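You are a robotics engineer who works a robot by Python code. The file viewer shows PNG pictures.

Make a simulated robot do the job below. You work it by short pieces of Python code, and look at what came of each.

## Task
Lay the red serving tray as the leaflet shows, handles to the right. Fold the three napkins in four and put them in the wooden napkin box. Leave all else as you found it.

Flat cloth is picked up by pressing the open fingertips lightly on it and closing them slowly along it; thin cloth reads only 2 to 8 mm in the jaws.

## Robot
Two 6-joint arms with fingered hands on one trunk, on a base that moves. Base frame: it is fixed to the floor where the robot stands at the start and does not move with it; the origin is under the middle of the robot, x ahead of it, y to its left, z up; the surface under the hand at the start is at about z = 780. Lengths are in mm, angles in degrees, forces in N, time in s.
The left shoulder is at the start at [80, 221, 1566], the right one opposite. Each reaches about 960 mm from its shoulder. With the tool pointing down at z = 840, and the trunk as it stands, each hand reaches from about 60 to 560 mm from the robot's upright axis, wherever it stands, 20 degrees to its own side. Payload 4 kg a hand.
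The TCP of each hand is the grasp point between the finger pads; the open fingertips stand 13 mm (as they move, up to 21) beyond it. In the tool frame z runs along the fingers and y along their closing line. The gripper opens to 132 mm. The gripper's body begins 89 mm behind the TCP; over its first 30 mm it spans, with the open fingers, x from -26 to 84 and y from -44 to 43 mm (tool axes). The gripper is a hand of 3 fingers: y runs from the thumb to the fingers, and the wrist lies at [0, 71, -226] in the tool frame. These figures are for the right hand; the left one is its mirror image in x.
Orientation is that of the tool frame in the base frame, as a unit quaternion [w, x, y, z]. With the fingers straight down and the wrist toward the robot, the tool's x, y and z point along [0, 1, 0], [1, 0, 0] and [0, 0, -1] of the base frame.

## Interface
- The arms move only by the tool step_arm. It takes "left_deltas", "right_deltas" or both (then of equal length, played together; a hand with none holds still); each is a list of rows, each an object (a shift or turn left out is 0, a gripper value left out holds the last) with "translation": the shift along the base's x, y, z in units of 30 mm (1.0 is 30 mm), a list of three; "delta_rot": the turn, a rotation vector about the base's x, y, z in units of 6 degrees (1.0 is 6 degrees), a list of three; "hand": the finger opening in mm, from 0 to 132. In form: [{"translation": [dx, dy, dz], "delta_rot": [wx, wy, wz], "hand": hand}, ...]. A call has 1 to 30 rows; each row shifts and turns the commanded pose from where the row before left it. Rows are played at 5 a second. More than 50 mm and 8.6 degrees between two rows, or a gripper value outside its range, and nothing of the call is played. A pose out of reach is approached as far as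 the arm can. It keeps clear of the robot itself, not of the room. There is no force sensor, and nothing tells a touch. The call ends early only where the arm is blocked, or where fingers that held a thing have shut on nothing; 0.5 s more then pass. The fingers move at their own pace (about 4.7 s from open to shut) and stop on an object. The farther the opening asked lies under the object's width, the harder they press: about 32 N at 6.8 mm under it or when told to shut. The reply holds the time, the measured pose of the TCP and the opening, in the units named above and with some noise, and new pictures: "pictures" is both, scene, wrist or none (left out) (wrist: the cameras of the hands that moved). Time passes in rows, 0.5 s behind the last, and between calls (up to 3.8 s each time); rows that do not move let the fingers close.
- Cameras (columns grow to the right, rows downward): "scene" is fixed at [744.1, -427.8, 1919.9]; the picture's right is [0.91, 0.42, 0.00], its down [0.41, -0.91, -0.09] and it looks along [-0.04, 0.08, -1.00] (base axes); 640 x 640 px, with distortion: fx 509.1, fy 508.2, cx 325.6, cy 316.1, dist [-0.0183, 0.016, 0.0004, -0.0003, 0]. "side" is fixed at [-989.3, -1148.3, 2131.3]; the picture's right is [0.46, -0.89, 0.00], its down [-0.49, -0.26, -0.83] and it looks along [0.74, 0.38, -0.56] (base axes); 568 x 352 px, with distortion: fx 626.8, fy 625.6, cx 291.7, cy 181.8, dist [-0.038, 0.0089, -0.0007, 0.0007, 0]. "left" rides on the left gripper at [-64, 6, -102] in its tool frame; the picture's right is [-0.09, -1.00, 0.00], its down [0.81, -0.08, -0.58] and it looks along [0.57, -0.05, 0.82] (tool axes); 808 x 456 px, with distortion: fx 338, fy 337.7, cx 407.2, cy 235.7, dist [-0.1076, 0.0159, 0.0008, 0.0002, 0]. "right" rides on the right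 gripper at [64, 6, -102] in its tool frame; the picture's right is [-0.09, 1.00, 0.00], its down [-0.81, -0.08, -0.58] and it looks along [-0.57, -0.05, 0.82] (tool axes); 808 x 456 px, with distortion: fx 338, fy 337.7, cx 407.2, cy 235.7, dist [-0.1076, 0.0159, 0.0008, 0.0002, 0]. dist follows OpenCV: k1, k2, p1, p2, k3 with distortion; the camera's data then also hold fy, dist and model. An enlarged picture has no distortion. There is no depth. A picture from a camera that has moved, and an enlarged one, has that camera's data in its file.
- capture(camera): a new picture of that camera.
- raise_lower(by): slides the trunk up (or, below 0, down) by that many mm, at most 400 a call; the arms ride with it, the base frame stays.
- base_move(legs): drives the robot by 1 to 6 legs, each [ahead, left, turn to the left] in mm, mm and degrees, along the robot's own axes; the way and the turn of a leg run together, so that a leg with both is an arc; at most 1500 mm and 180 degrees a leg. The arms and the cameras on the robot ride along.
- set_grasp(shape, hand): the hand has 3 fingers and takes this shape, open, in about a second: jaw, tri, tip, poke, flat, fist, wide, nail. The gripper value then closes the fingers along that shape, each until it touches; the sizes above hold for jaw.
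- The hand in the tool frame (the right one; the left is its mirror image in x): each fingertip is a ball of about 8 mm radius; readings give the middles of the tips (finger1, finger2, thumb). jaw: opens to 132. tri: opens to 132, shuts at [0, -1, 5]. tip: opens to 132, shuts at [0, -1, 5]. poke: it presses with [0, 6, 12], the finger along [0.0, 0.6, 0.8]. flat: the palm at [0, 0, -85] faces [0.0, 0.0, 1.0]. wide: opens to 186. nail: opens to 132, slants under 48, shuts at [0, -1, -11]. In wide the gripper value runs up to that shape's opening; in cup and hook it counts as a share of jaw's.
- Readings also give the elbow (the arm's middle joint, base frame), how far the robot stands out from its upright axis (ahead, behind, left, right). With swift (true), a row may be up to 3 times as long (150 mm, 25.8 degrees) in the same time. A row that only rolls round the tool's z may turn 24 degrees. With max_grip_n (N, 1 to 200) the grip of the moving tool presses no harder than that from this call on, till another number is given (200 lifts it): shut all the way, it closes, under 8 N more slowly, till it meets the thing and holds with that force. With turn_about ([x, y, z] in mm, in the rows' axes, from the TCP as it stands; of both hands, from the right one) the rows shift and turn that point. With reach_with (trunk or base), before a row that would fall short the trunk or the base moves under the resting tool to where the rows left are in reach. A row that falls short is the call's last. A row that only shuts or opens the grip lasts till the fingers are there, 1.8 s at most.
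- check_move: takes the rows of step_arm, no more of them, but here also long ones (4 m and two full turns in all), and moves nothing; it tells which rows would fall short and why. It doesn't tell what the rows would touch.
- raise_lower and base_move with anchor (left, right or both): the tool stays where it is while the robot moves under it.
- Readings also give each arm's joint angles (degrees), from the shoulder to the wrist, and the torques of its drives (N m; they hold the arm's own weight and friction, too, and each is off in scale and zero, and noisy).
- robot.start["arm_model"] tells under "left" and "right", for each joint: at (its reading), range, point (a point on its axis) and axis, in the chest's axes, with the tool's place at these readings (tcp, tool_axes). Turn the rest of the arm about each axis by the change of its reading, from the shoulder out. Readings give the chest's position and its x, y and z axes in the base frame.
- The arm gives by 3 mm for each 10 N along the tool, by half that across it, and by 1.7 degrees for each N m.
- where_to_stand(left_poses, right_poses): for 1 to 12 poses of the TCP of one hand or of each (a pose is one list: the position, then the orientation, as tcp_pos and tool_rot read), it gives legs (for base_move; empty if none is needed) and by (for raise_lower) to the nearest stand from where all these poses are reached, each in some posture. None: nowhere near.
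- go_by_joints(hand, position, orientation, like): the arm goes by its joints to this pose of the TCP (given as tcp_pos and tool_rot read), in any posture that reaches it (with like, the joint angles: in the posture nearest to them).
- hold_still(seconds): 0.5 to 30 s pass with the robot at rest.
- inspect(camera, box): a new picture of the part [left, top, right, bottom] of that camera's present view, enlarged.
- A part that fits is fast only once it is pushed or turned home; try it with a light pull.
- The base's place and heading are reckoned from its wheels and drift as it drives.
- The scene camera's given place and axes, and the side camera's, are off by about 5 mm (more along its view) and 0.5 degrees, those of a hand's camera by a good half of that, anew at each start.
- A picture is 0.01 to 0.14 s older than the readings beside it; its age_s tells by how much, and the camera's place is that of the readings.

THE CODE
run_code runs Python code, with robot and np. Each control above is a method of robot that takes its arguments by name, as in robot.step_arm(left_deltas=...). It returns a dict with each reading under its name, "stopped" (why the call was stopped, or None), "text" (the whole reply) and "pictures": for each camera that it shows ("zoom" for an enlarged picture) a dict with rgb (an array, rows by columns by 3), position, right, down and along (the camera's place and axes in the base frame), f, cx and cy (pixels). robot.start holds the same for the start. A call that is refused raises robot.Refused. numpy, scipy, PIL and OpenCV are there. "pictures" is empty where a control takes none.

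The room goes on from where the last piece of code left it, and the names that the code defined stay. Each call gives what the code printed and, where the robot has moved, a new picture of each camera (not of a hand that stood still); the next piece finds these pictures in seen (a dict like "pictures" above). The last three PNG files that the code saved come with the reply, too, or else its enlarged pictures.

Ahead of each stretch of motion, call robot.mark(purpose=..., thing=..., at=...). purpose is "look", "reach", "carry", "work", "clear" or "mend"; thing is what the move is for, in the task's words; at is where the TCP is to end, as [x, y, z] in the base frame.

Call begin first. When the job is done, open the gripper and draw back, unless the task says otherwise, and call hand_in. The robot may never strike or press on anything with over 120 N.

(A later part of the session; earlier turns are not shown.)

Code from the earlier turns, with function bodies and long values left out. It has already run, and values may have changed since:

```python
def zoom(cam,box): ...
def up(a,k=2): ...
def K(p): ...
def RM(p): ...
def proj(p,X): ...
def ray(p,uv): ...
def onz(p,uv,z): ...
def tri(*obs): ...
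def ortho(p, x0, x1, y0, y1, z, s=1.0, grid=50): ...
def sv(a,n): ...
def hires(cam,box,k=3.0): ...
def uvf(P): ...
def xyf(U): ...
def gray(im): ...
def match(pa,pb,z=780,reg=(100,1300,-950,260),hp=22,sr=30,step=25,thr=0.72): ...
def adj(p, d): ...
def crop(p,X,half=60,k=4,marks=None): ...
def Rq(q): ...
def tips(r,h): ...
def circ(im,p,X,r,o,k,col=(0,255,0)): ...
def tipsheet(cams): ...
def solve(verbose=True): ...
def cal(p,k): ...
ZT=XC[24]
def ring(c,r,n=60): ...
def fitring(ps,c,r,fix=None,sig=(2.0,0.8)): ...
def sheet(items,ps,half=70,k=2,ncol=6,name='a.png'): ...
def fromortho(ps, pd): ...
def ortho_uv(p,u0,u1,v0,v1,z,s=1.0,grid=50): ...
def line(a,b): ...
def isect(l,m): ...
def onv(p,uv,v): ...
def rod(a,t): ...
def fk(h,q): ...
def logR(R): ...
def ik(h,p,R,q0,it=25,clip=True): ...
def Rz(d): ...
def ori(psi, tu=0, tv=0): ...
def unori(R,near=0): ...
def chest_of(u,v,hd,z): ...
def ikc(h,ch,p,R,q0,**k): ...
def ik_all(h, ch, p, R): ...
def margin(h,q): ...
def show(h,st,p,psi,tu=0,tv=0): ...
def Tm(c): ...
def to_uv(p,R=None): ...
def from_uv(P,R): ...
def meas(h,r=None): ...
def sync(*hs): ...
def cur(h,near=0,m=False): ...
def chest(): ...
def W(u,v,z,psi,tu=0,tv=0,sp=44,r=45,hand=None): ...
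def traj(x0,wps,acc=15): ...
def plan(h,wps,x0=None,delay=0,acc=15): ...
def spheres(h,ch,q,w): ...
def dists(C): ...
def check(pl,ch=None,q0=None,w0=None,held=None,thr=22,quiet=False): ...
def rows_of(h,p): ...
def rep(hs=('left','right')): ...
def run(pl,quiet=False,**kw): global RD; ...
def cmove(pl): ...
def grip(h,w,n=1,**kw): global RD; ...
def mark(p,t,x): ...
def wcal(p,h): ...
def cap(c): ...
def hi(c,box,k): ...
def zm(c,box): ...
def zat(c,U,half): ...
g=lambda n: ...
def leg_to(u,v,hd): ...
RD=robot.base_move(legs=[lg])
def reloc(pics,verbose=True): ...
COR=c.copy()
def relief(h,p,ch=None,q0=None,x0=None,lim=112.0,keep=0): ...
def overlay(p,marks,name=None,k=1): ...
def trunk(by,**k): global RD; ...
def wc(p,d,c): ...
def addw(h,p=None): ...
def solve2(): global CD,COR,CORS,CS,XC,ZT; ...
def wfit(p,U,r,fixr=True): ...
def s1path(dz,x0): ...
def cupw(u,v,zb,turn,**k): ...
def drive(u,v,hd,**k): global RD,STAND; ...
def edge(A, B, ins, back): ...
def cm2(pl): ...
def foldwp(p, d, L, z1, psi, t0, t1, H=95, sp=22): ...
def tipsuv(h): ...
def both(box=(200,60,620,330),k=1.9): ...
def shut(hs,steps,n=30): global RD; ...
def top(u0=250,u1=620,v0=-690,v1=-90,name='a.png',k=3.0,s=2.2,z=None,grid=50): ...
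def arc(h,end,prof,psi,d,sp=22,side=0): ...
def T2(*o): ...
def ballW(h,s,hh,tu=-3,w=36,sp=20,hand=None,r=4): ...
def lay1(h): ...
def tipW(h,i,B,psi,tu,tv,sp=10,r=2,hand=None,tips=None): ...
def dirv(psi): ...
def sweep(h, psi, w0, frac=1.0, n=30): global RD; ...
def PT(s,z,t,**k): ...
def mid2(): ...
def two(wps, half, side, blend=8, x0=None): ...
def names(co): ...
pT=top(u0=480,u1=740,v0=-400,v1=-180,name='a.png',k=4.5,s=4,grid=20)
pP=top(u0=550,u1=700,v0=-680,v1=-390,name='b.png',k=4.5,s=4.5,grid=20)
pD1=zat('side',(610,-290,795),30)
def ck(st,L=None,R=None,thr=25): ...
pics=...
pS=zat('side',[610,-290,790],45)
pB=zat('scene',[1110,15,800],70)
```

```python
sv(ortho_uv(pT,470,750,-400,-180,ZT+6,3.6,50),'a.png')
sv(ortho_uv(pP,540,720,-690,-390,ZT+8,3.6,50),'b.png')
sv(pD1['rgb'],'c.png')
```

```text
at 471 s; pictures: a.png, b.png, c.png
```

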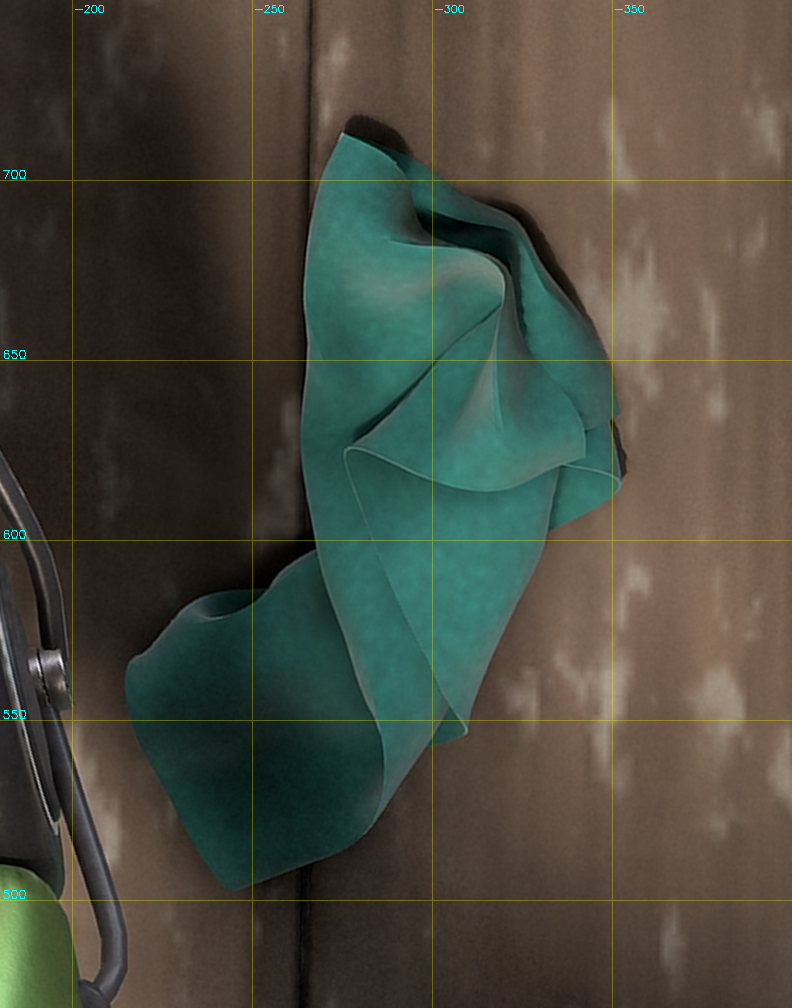

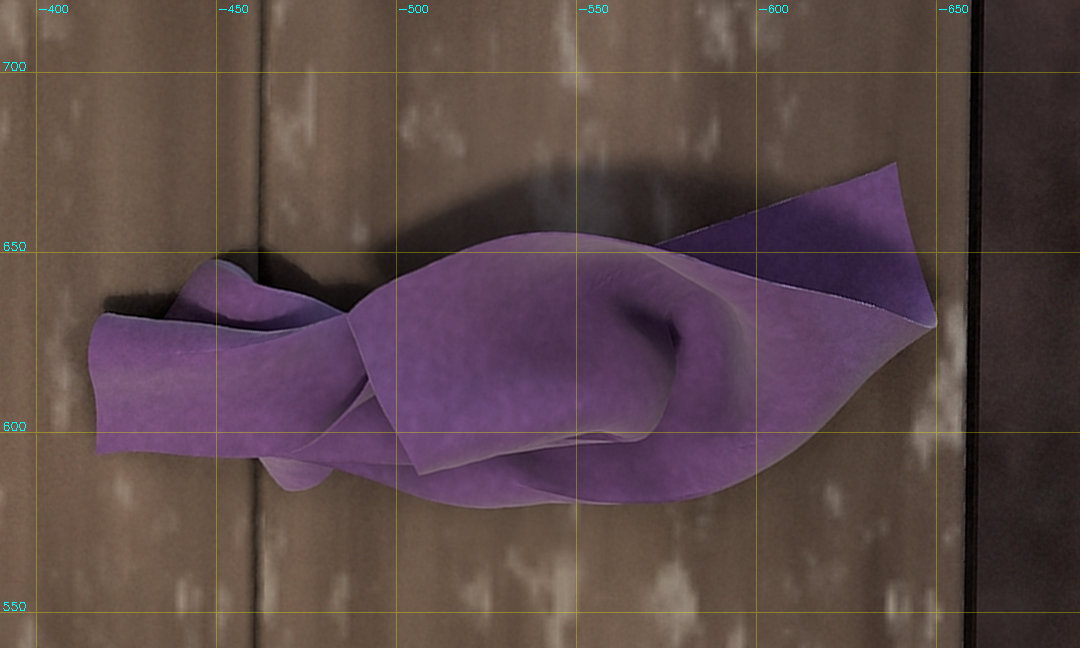

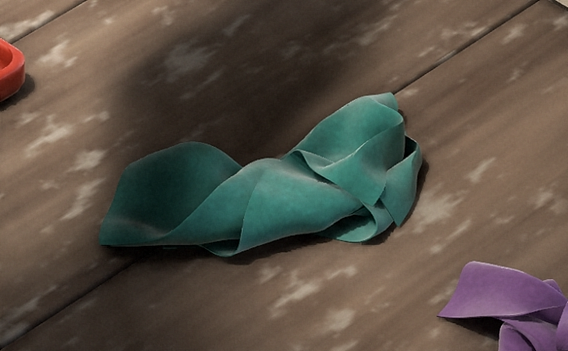

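```python
L0,R0_=mid2()
pL_=plan('left',[W(860,-215,1125,-175,14,-6,sp=30),W(640,-190,1010,-168,4,0,sp=30),W(520,-235,900,-162,0,0,sp=20),W(503,-261,865,-160,0,0,sp=12,r=5,hand=40)],x0=L0)
pR_=plan('right',[W(960,-410,1135,165,20,6),W(790,-450,1110,100,12,0),W(720,-430,1020,20,12,0),W(700,-350,930,-55,6,0),W(694,-264,865,-99,0,0,sp=20,r=5,hand=40)],x0=R0_)
pR_=relief('right',pR_,x0=R0_)
pl={'left':pL_,'right':pR_}
print(len(pL_),len(pR_))
check(pl); cm2(pl)
```

```text
right max lean 50.4
29 57
left rows 29 ik err 0.0 margin 7 @6 [-10, 25, 104, -7, -75, -165] max step 8 end [-45, -24, 119, -37, -78, -113]
right rows 57 ik err 0.0 margin 4 @25 [-20, 0, 123, -15, -111, -17] max step 9 end [-30, 13, 82, 32, -70, 125]
  near: {} arms (18, 'wrist', 'wrist', 0)
every row is in reach
left fingertips at the last pose, as now bent (base frame): [[384.0, -386.0, 859.0], [386.0, -410.0, 859.0], [430.0, -395.0, 860.0]]
right fingertips at the last pose, as now bent (base frame): [[591.0, -479.0, 860.0], [569.0, -468.0, 860.0], [599.0, -433.0, 861.0]]
at 471 s; pictures: scene, side
```

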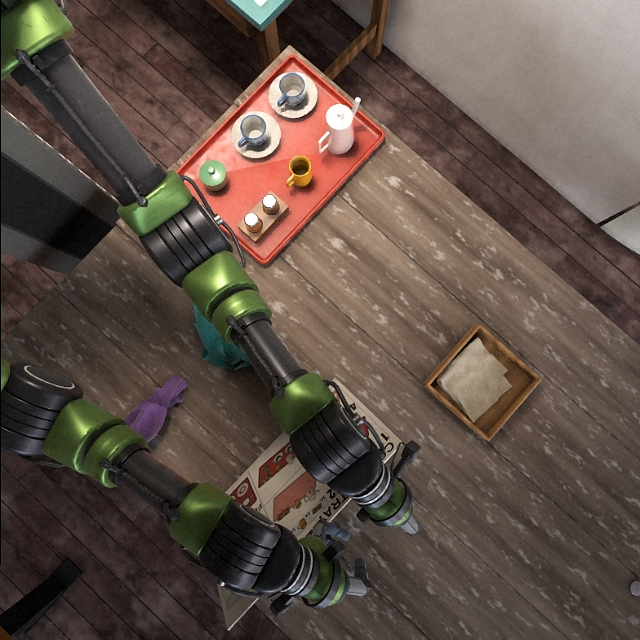

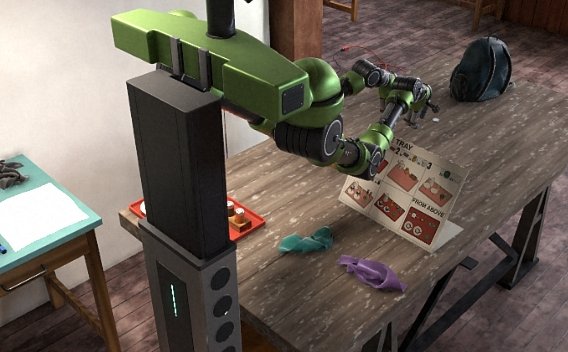

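```python
pL_=plan('left',[W(860,-215,1125,-175,14,-6,sp=26),W(640,-190,1010,-168,4,0,sp=24),W(520,-235,900,-162,0,0,sp=16),W(503,-261,865,-160,0,0,sp=10,r=5,hand=40)],x0=L0)
pR_=plan('right',[W(950,-400,1125,170,18,6),W(780,-440,1050,145,6,0),W(730,-440,920,85,6,0),W(730,-400,885,10,14,0),W(708,-320,875,-60,6,0),W(694,-264,865,-99,0,0,sp=20,r=5,hand=40)],x0=R0_)
pR_=relief('right',pR_,x0=R0_)
pl={'left':pL_,'right':pR_}
print(len(pL_),len(pR_))
check(pl,thr=60); cm2(pl)
for x,w in pR_[::3]: print(x.round(0),w)
```

```text
right max lean 31.3
35 54
left rows 35 ik err 0.0 margin 7 @7 [-10, 25, 105, -7, -76, -165] max step 7 end [-45, -24, 119, -37, -78, -113]
right rows 54 ik err 0.0 margin 4 @25 [-23, 6, 96, -13, -111, -13] max step 9 end [-30, 13, 82, 32, -70, 125]
  near: {'l:leaflet': (52, 'tip', 0), 'r:leaflet': (51, 'tip', 0)} arms (17, 'wrist', 'wrist', 0)
every row is in reach
left fingertips at the last pose, as now bent (base frame): [[385.0, -386.0, 859.0], [386.0, -410.0, 859.0], [430.0, -395.0, 860.0]]
right fingertips at the last pose, as now bent (base frame): [[591.0, -479.0, 860.0], [569.0, -468.0, 860.0], [599.0, -433.0, 861.0]]
[1040. -376. 1119.  179.   22.   10.] None
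[ 950. -400. 1120.  169.   18.    6.] None
[ 832. -428. 1073.  153.   10.    2.] None
[ 769. -440. 1021.  132.    6.    0.] None
[ 749. -440.  969.  108.    7.    0.] None
[ 735. -440.  934.   91.   12.    3.] None
[ 731. -436.  919.   79.   18.    5.] None
[ 730. -431.  912.   67.   23.    7.] None
[ 730. -418.  900.   43.   29.    8.] None
[ 730. -405.  889.   19.   31.    7.] None
[ 725. -383.  883.   -5.   26.    5.] None
[ 720. -364.  881.  -21.   20.    4.] None
[ 716. -351.  879.  -33.   14.    2.] None
[ 713. -337.  877.  -45.    9.    0.] None
[ 707. -316.  874.  -62.    6.    0.] 40
[ 703. -301.  872.  -73.    4.    0.] 40
[ 699. -285.  869.  -84.    2.    0.] 40
[ 695. -270.  866.  -95.    1.    0.] 40
at 471 s; pictures: scene, side
```

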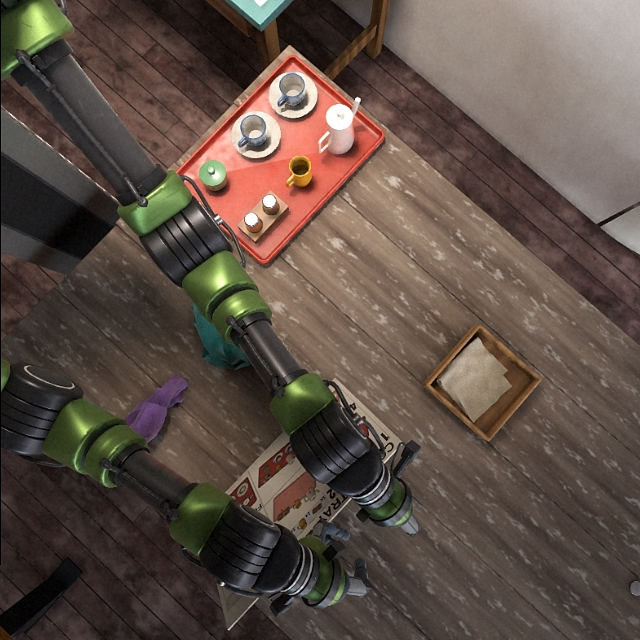

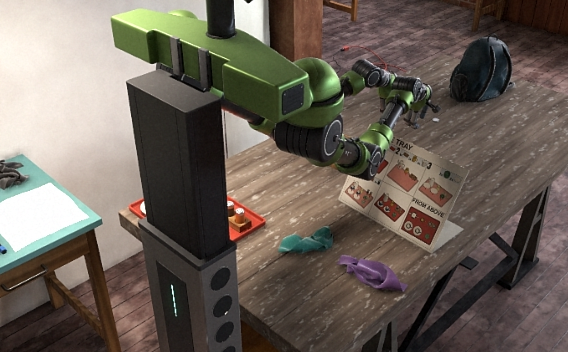

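```python
mark('reach','teal napkin',[694,-264,840])
run(pl)
if RD['stopped'] is None:
    trunk(-25)
    both(box=(200,40,620,380),k=1.9)
```

```text
left [ 502.9 -259.9  865.  -160.     0.2    0.1] off [-0.1  1.1  0.   0.   0.2  0.1] w 38.4 q [-45, -24, 120, -37, -79, -113]
right [ 693.  -262.1  866.   -98.7    0.1    0.2] off [-1.   1.9  1.   0.3  0.1  0.2] w 38.8 q [-30, 13, 82, 32, -70, 125]
t 483.0 chest z 1454.6 stopped None
left [ 503.2 -260.2  840.3 -160.     0.2    0.1] off [0. 0. 0. 0. 0. 0.] w 38.4 q [-46, -24, 120, -37, -79, -113]
right [ 693.1 -262.   840.7  -98.7   -0.     0.2] off [0. 0. 0. 0. 0. 0.] w 38.8 q [-30, 13, 82, 32, -70, 125]
t 483.9 chest z 1429.8 stopped None
at 484 s; pictures: scene, right, left, side, a.png
```

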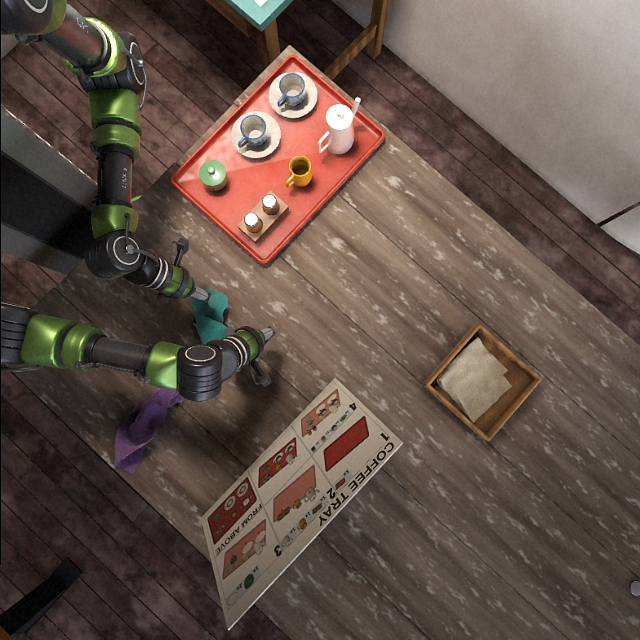

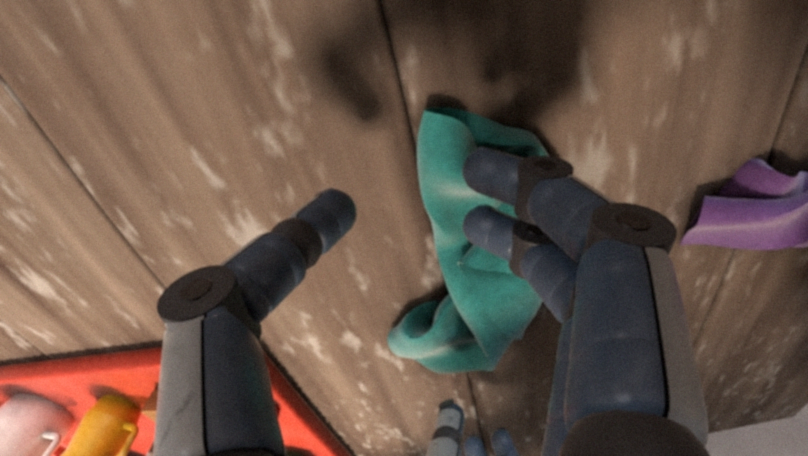

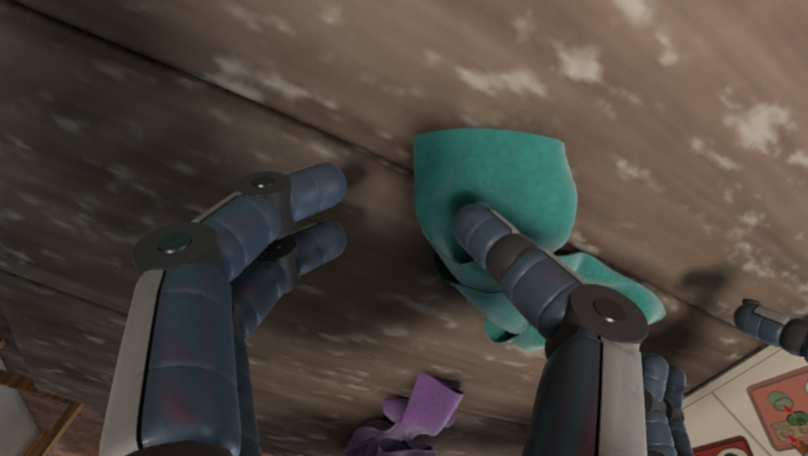

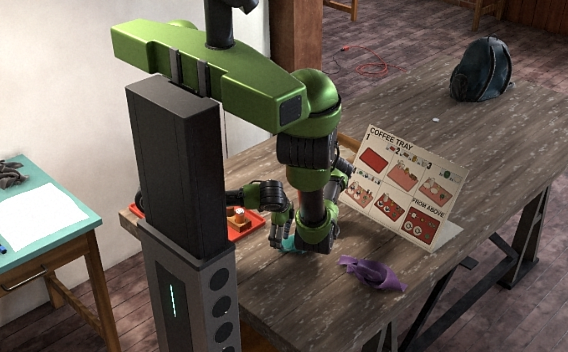

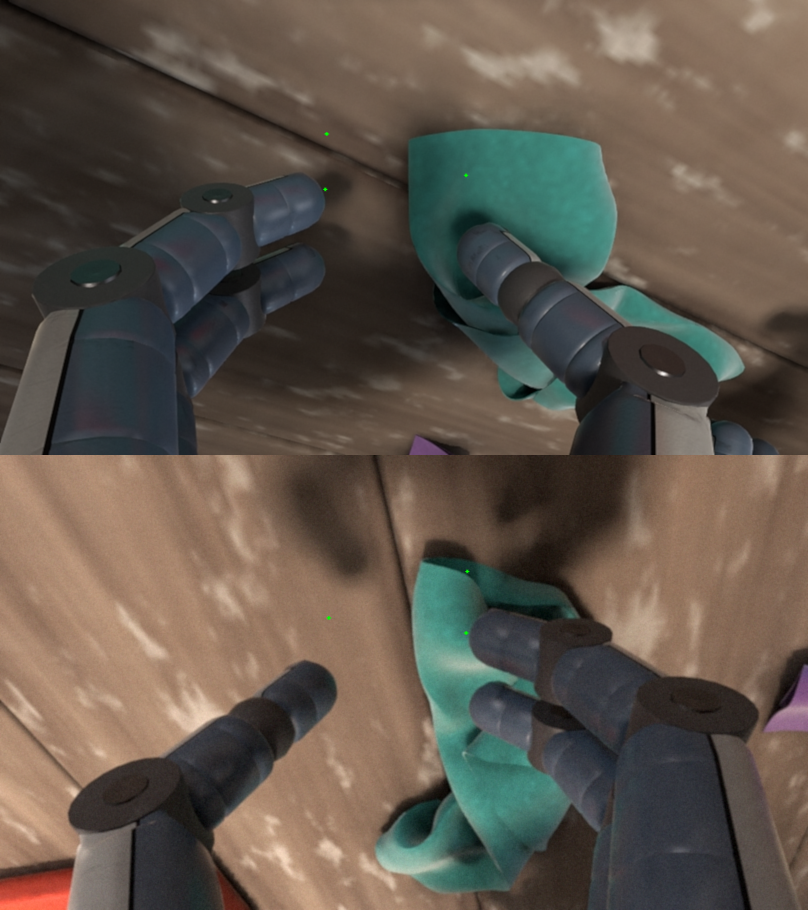

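```python
zL=zm('left',[390,100,610,290]); zR=zm('right',[390,70,570,250])
sv(zL['rgb'],'a.png'); sv(zR['rgb'],'b.png')
print(zL['rgb'].shape,zR['rgb'].shape)
print(tipsuv('left').round(1),tipsuv('right').round(1))
zs=zat('side',[520,-250,790],25); sv(zs['rgb'],'c.png')
```

```text
(455, 808, 3) (455, 808, 3)
[[ 473.  -258.4  834.3]
 [ 480.3 -280.5  835.2]
 [ 529.9 -250.1  835.6]] [[ 701.6 -291.6  835.7]
 [ 676.8 -287.2  835.1]
 [ 697.  -233.9  836.3]]
at 484 s; pictures: a.png, b.png, c.png
```

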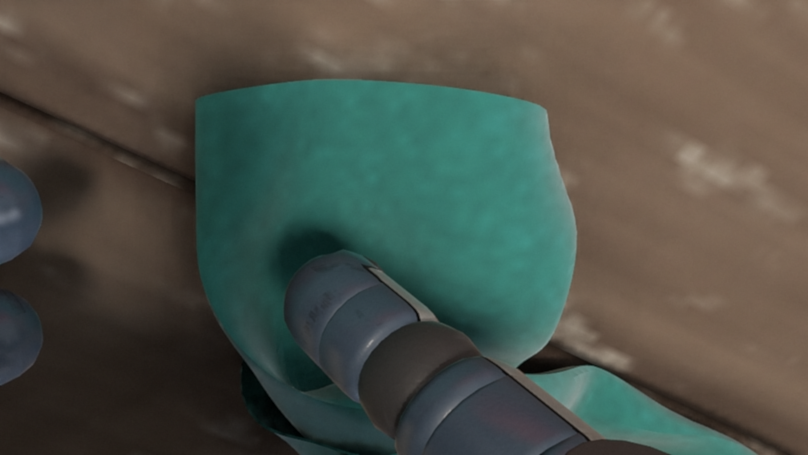

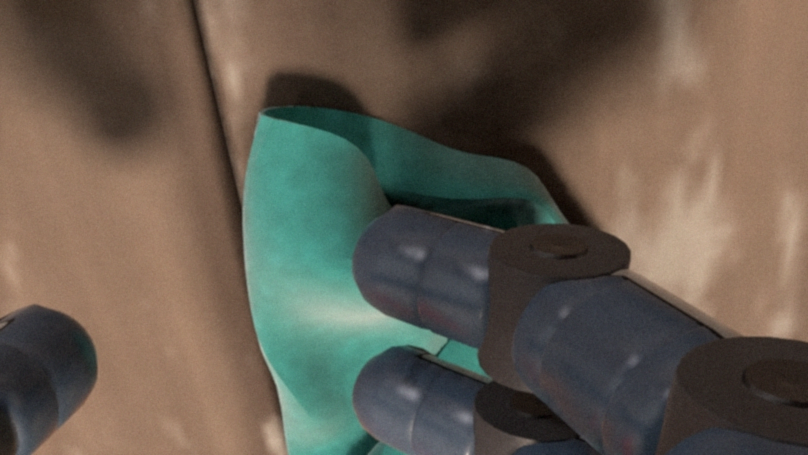

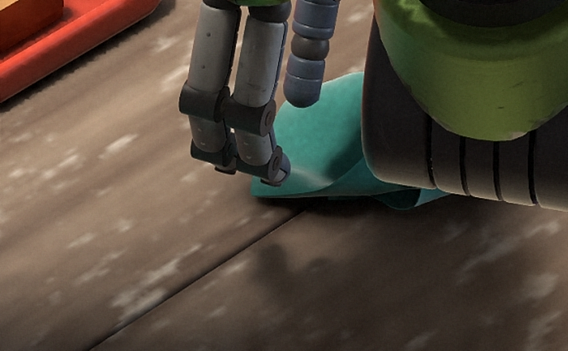

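```python
def U(p,px,z): return uvf(onz(p,np.array(px,float),z)).round(1)
print('F2',U(zL,[197,98],786),'fold',U(zL,[197,250],787),U(zL,[230,335],790),'edge',U(zL,[330,80],797),U(zL,[547,108],797))
print('F1',U(zR,[262,110],793),'fold',U(zR,[243,230],790),U(zR,[255,330],790),U(zR,[283,440],790),'top edge',U(zR,[340,140],795),U(zR,[385,195],792),'low edge',U(zR,[380,122],786),U(zR,[520,162],786))
print(T2((zL,[197,98]),(zs,[252,195])))
# stereo with stored overhead picture
def pxT(u,v): return proj(pT,xyf([[u,v,ZT+6]]))[0]
def o2uv(c,r): return 750-r/3.6,-180-c/3.6
for nm,(c,r),(pp,px) in [('F2',(232,890),(zL,[197,98])),('F1',(344,133),(zR,[262,110])),('edgeend',(128,665),(zL,[547,108]))]:
    print(nm,T2((pT,pxT(*o2uv(c,r))),(pp,px)))
```

```text
F2 [ 502.2 -245.7  786. ] fold [ 517.7 -277.3  787. ] [ 534.7 -293.7  790. ] edge [ 521.6 -228.7  797. ] [ 562.4 -215.2  797. ]
F1 [ 712.8 -276.2  793. ] fold [ 690.1 -267.4  790. ] [ 667.2 -264.6  790. ] [ 636.4 -264.5  790. ] top edge [ 704.6 -288.9  795. ] [ 691.1 -295.9  792. ] low edge [ 703.3 -297.5  786. ] [ 688.9 -323.1  786. ]
(array([ 501.9, -245.5,  786.7]), [0.2, 0.2])
F2 (array([ 502.2, -245. ,  787.1]), [0.5, 0.5])
F1 (array([ 713.3, -275.7,  793.6]), [0.6, 0.6])
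edgeend (array([ 566. , -215.6,  791.1]), [0.1, 0.1])
at 484 s; pictures: none, as the robot has not moved
```

```python
L0=cur('left',-160); R0_=cur('right',-99)
wl=tipW('left',2,[530,-252,788.3],-156,0,0); print(wl['x'])
xl=wl['x']
pL_=plan('left',[W(xl[0],xl[1],812,-156,0,0,sp=12,r=8),W(*xl,sp=5,r=1)],x0=L0)
pR_=plan('right',[W(688.6,-259.7,812,-99,0,0,sp=12,r=8),W(688.6,-259.7,793,-99,0,0,sp=5,r=1)],x0=R0_)
pl={'left':pL_,'right':pR_}; check(pl)
mark('reach','teal napkin',[688.6,-259.7,793])
run(pl)
print(tipsuv('left').round(1),tipsuv('right').round(1))
both(box=(270,110,570,290),k=1.9)
```

```text
[ 504.1 -264.   793.1 -156.     0.     0. ]
left rows 7 ik err 0.0 margin 29 @0 [-45, -23, 118, -37, -78, -112] max step 3 end [-46, -22, 110, -38, -76, -105]
right rows 7 ik err 0.0 margin 46 @0 [-30, 13, 80, 33, -69, 124] max step 2 end [-30, 14, 73, 34, -63, 120]
  near: {'l:table': (-1, 'tip', 6), 'r:table': (-1, 'tip', 6)} arms (33, 'wrist', 'fore', 3)
left [ 503.9 -264.1  794.9 -156.2    0.4    0.2] off [-0.2 -0.1  1.8 -0.2  0.4  0.2] w 39.4 q [-46, -22, 111, -39, -76, -104]
right [ 688.2 -260.2  794.4  -99.3    0.3   -0.4] off [-0.4 -0.5  1.4 -0.3  0.3 -0.4] w 39.1 q [-31, 13, 74, 33, -63, 122]
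t 485.8 chest z 1430.3 stopped None
[[ 473.7 -264.3  788.8]
 [ 482.4 -285.8  789.7]
 [ 530.5 -252.3  790.4]] [[ 696.4 -290.   789.8]
 [ 671.9 -285.1  789.5]
 [ 692.4 -232.2  789.7]]
at 486 s; pictures: scene, right, left, side, a.png
```

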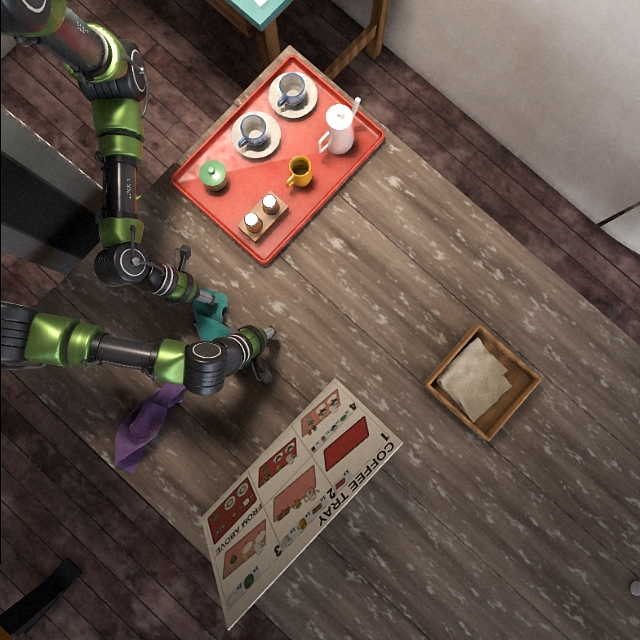

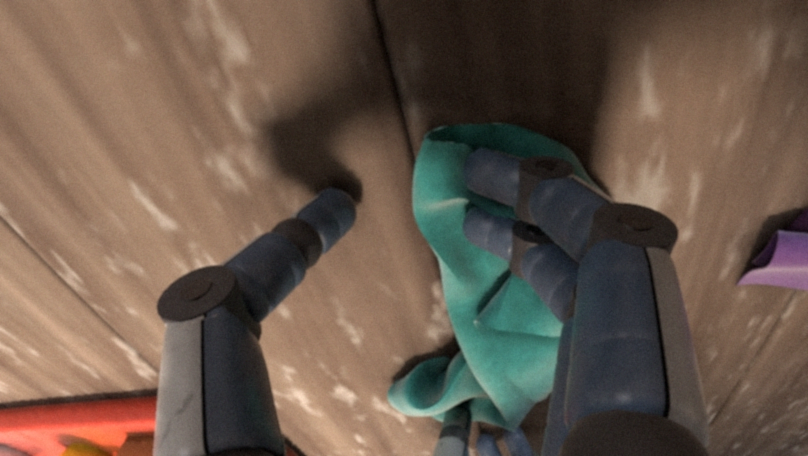

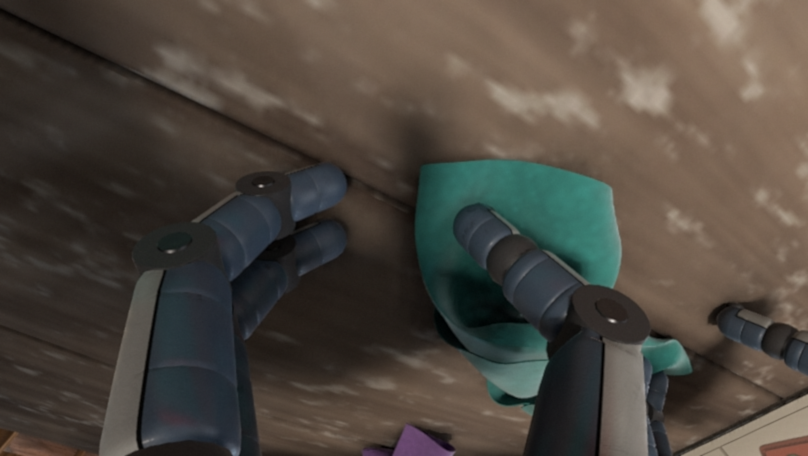

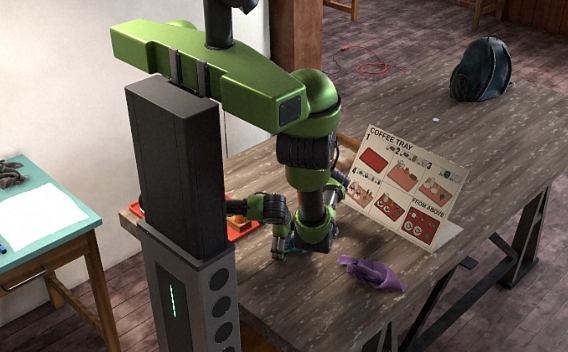

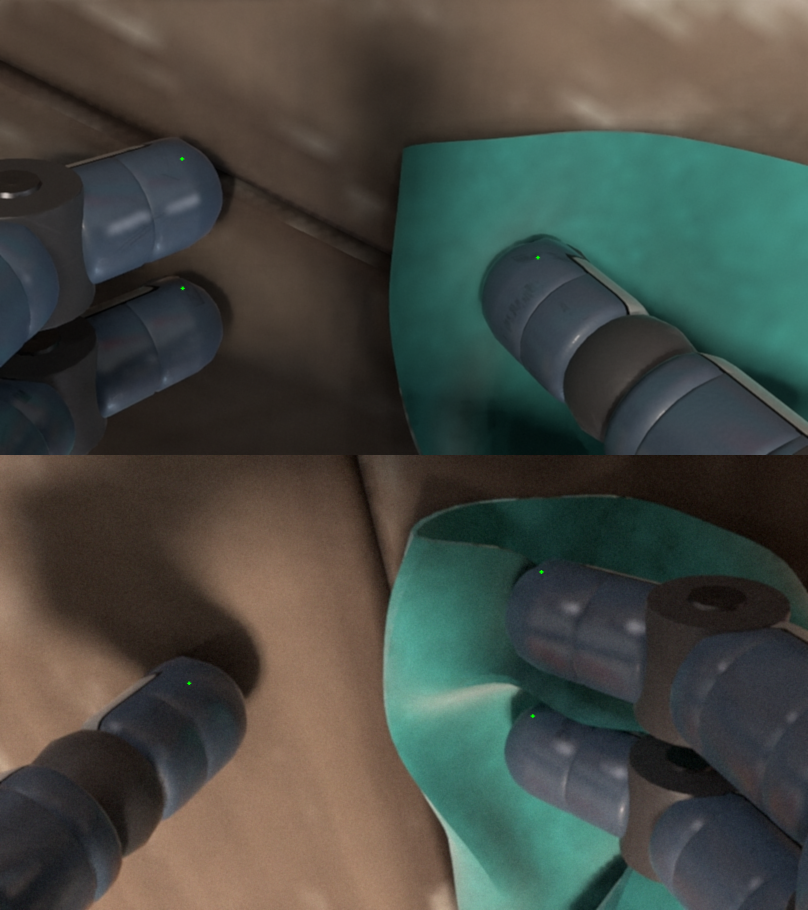

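```python
def sweep2(d,w0=39.3,n=30):
    # d: {hand:(psi,frac)} frac=+1: thumb stays put, -1: fingers stay put
    pl={}
    for h,(psi,fr) in d.items():
        x=cur(h,psi); e=dirv(x[3]); p=[]; ws=[w for w in np.arange(w0-4,12,-4)]
        for w in ws: p.append((np.r_[x[:2]-e*fr*(w0-w)/2,x[2:]],float(round(w,1))))
        s0=(w0-ws[-1])/2; s1=(w0-3)/2
        for k in (1,2,3): p.append((np.r_[x[:2]-e*fr*(s0+(s1-s0)*k/3),x[2]+0.4*k,x[3:]],0.0))
        pl[h]=p
    run(pl,max_grip_n=n); shut(list(d),[0])
mark('reach','teal napkin',[686,-278,794])
sweep2({'left':(-156,1),'right':(-99,-1)})
print(tipsuv('left').round(1),tipsuv('right').round(1))
both(box=(270,110,570,290),k=1.9)
```

```text
left [ 519.6 -256.1  793.7 -156.2   -0.1    0.2] off [-1.1  0.5 -0.6 -0.2 -0.1  0.2] w 9.3 q [-42, -22, 110, -38, -73, -108]
right [ 685.4 -277.4  795.6  -99.3    0.2   -0.2] off [-0.4  0.2  1.4 -0.3  0.2 -0.2] w 0.0 q [-29, 11, 77, 33, -65, 120]
t 488.3 chest z 1430.3 stopped None
[(7.8, [[-12.5, 6.6, 2.4], [12.1, 5.9, 3.0], [0.0, -4.0, 0.4]]), (0.0, [[12.0, -0.6, 5.2], [-11.5, -1.2, 5.5], [-0.1, 0.1, 2.0]])] None
left [ 519.7 -256.2  793.6 -156.2   -0.1    0.2] off [-1.   0.4 -0.7 -0.2 -0.1  0.2] w 7.8 q [-42, -22, 110, -38, -74, -108]
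right [ 685.4 -278.   794.1  -99.3    0.3   -0.3] off [-0.4 -0.3 -0.1 -0.3  0.3 -0.3] w 0.0 q [-29, 11, 77, 33, -65, 120]
t 489.6 chest z 1430.2 stopped None
[[ 508.6 -247.4  791.2]
 [ 519.2 -269.6  790.6]
 [ 523.3 -254.6  793.2]] [[ 697.4 -279.3  789. ]
 [ 674.3 -274.9  788.5]
 [ 685.3 -278.1  792.1]]
at 490 s; pictures: scene, right, left, side, a.png
```

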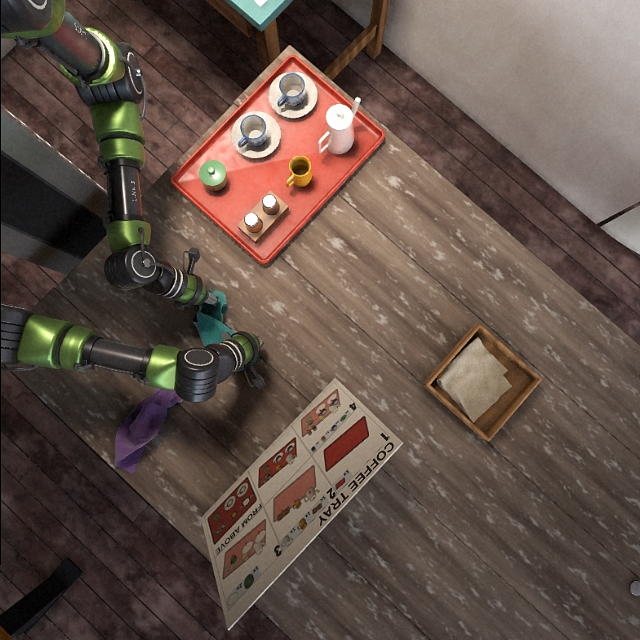

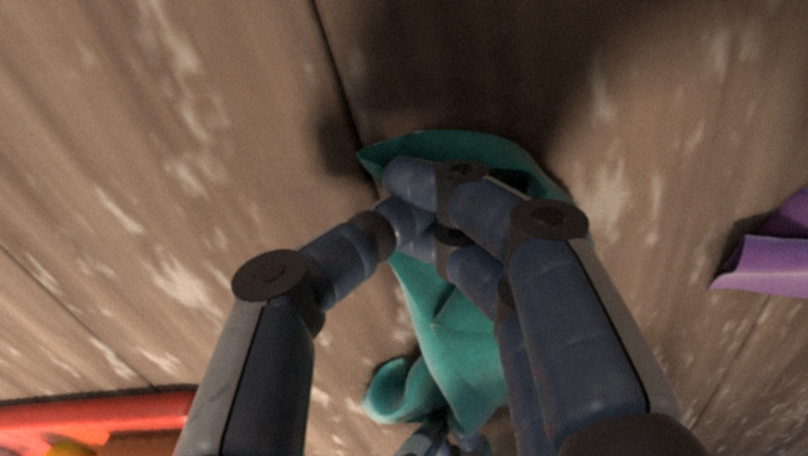

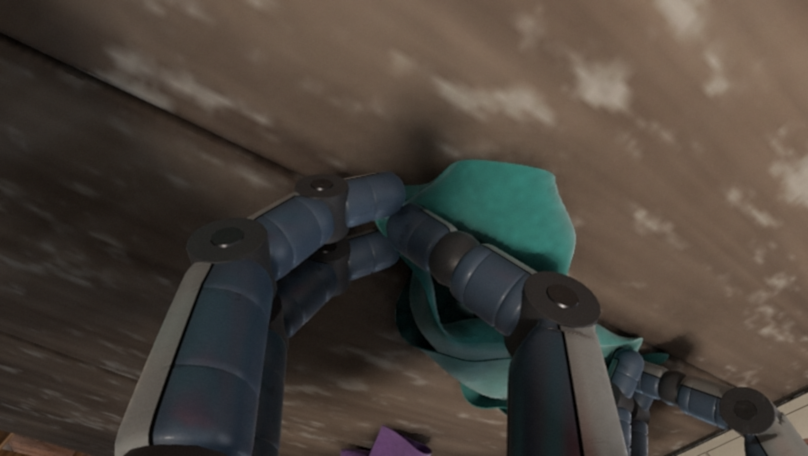

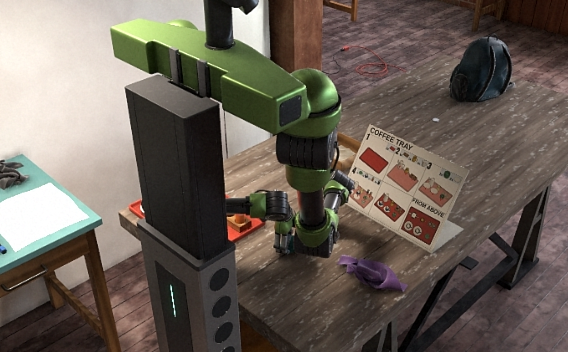

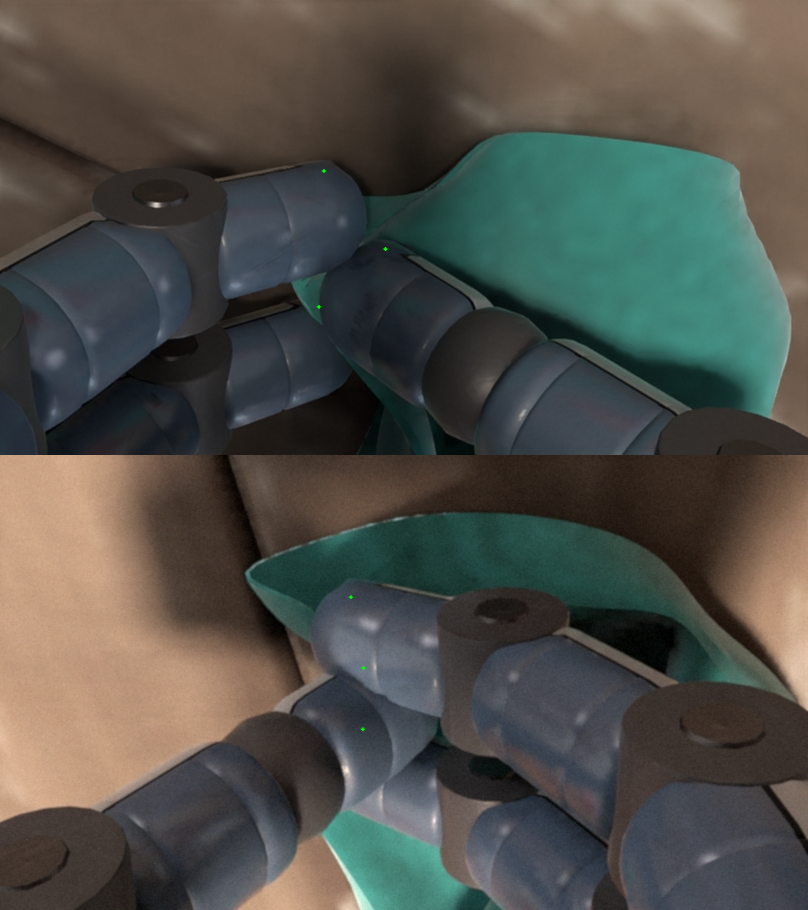

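```python
zR=zm('right',[330,110,560,300]); sv(zR['rgb'],'a.png')
zL=zm('left',[570,300,720,420]); sv(zL['rgb'],'b.png')
zs=zat('scene',[686,-278,790],28); sv(zs['rgb'],'c.png')
```

```text
at 490 s; pictures: a.png, b.png, c.png
```

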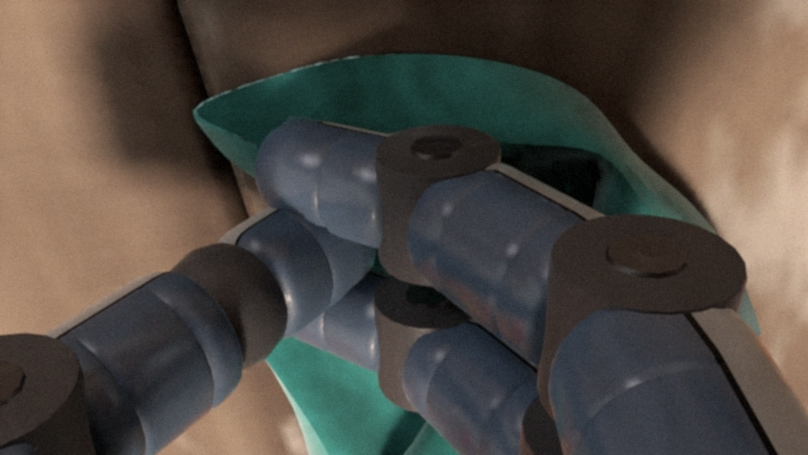

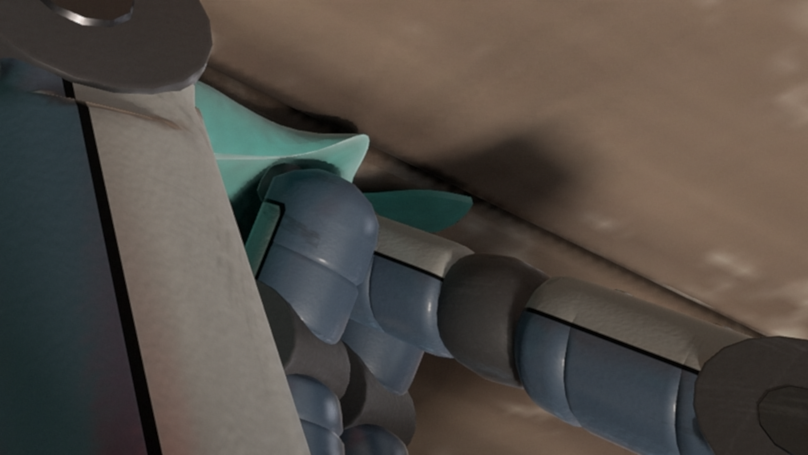

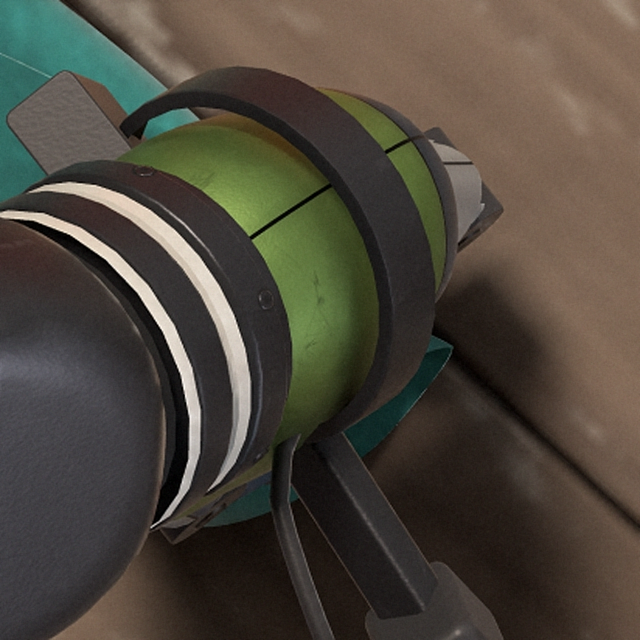

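```python
x=cur('right',-99)
mark('mend','teal napkin',[x[0],x[1],818])
p=[(np.r_[x[:2],z,x[3:]],w) for z,w in [(799,0.),(807,20.),(815,34.),(820,34.),(820,34.)]]
run({'right':p})
zR=zm('right',[330,70,590,290]); sv(zR['rgb'],'a.png')
zL=zm('left',[560,290,730,420]); sv(zL['rgb'],'b.png')
print(tipsuv('right').round(1))
```

```text
right [ 685.9 -278.2  819.3  -99.3    0.3   -0.3] off [ 0.1 -0.6 -0.7 -0.3  0.3 -0.3] w 33.5 q [-29, 11, 82, 32, -68, 123]
t 491.3 chest z 1430.2 stopped None
[[ 693.4 -305.   814.1]
 [ 670.2 -300.3  814. ]
 [ 689.4 -252.7  815.4]]
at 491 s; pictures: scene, right, side, a.png, b.png
```

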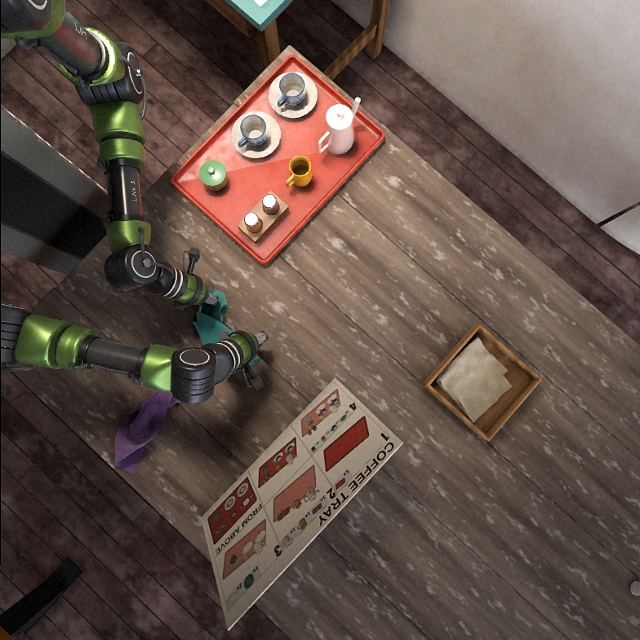

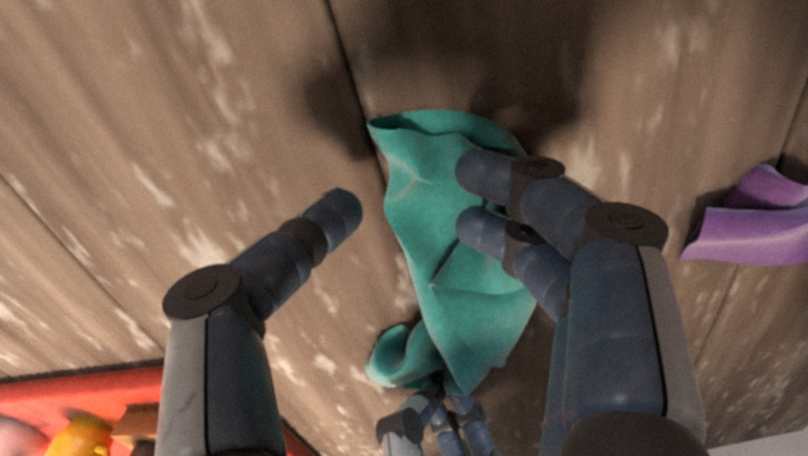

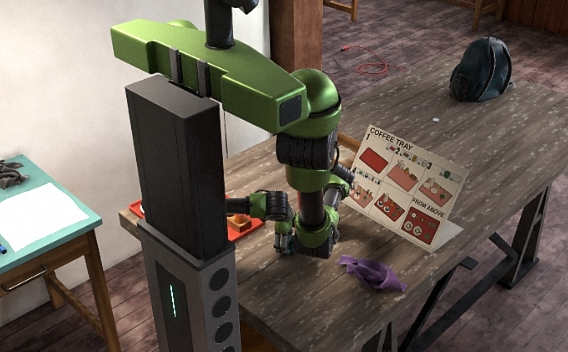

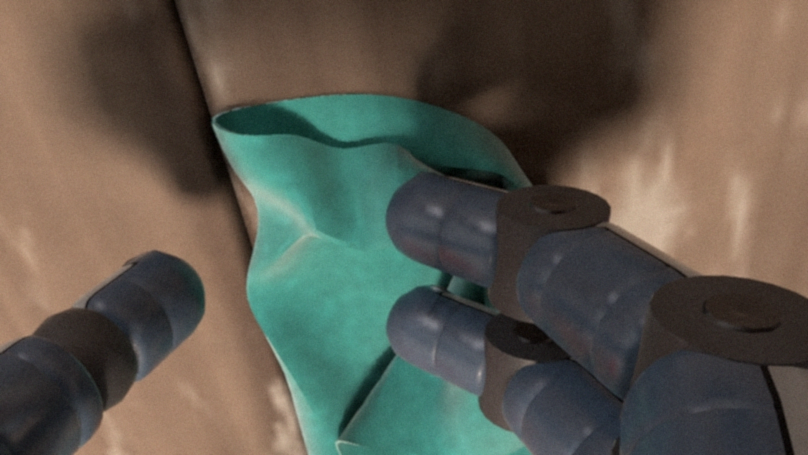

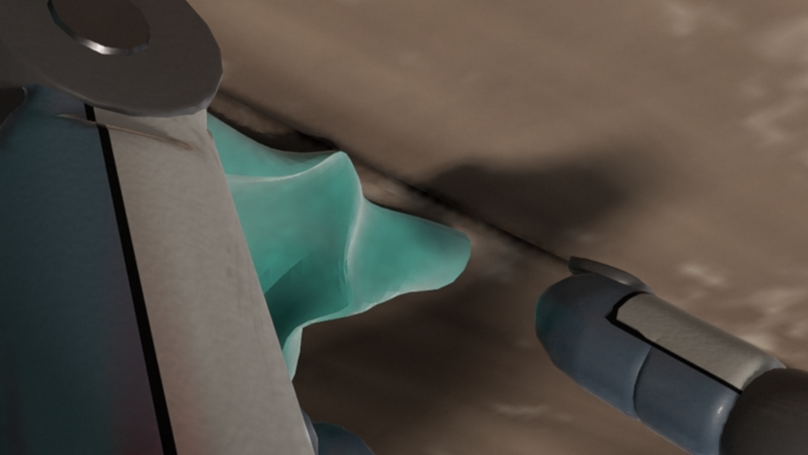

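```python
print('F1',T2((zR,[213,120]),(zL,[470,245])))
print('bump',T2((zR,[247,290]),(zL,[343,152])))
print('dent',U(zR,[257,210],788),'top edge',U(zR,[290,137],795),U(zR,[345,147],789),U(zR,[400,147],792),'low',U(zR,[330,96],786),U(zR,[430,103],786))
print('fold',U(zR,[280,370],788),U(zR,[305,450],788))
sv(ortho_uv(zR,630,740,-340,-240,790,7,10),'a.png')
```

```text
F1 (array([ 710.2, -269.4,  787.3]), [0.1, 0.1])
bump (array([ 669. , -263.8,  785.3]), [0.1, 0.1])
dent [ 689.3 -272.7  788. ] top edge [ 705.1 -284.5  795. ] [ 698.4 -294.4  789. ] [ 696.5 -305.2  792. ] low [ 708.3 -293.7  786. ] [ 701.7 -313.1  786. ]
fold [ 645.3 -265.8  788. ] [ 616.1 -265.   788. ]
at 491 s; pictures: a.png
```

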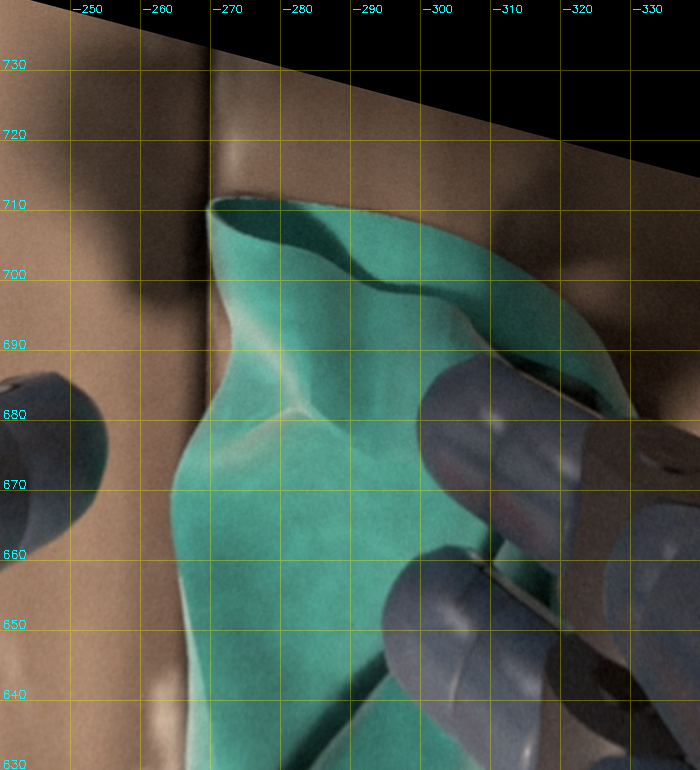

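```python
x=cur('right',-99)
mark('mend','teal napkin',[680.5,-277.5,790])
p=plan('right',[W(680.5,-277.5,806,-99,0,0,sp=8,r=4,hand=25),W(680.5,-277.5,790,-99,0,0,sp=5,r=1,hand=25)],x0=x)
p=[(a,25.) for a,_ in p]
run({'right':p})
print(tipsuv('right').round(1))
z1_=zm('right',[300,110,540,290])
shut(['right'],[21,17,13,0,0])
print(tipsuv('right').round(1))
z2_=zm('right',[300,110,540,290]); sv(np.vstack([z1_['rgb'],z2_['rgb']]),'a.png')
zL=zm('left',[560,290,730,420]); sv(zL['rgb'],'b.png')
```

```text
right [ 680.6 -278.1  794.1  -99.4    0.4   -0.3] off [ 0.1 -0.6  4.1 -0.4  0.4 -0.3] w 25.7 q [-29, 11, 78, 33, -64, 121]
t 493.0 chest z 1430.3 stopped None
[[ 688.6 -300.5  789.2]
 [ 665.1 -297.   788.4]
 [ 683.6 -257.8  790.2]]
[(8.1, [[12.1, 6.5, 2.1], [-11.4, 2.5, 0.4], [0.2, -0.3, -2.7]])] None
right [ 680.9 -278.5  790.9  -99.3    0.4   -0.2] off [ 0.4 -1.   0.9 -0.3  0.4 -0.2] w 8.1 q [-29, 11, 77, 33, -64, 120]
t 495.3 chest z 1430.1 stopped None
[[ 691.8 -286.8  788.9]
 [ 669.2 -279.1  790.4]
 [ 681.1 -278.2  793.6]]
at 495 s; pictures: scene, right, side, a.png, b.png
```

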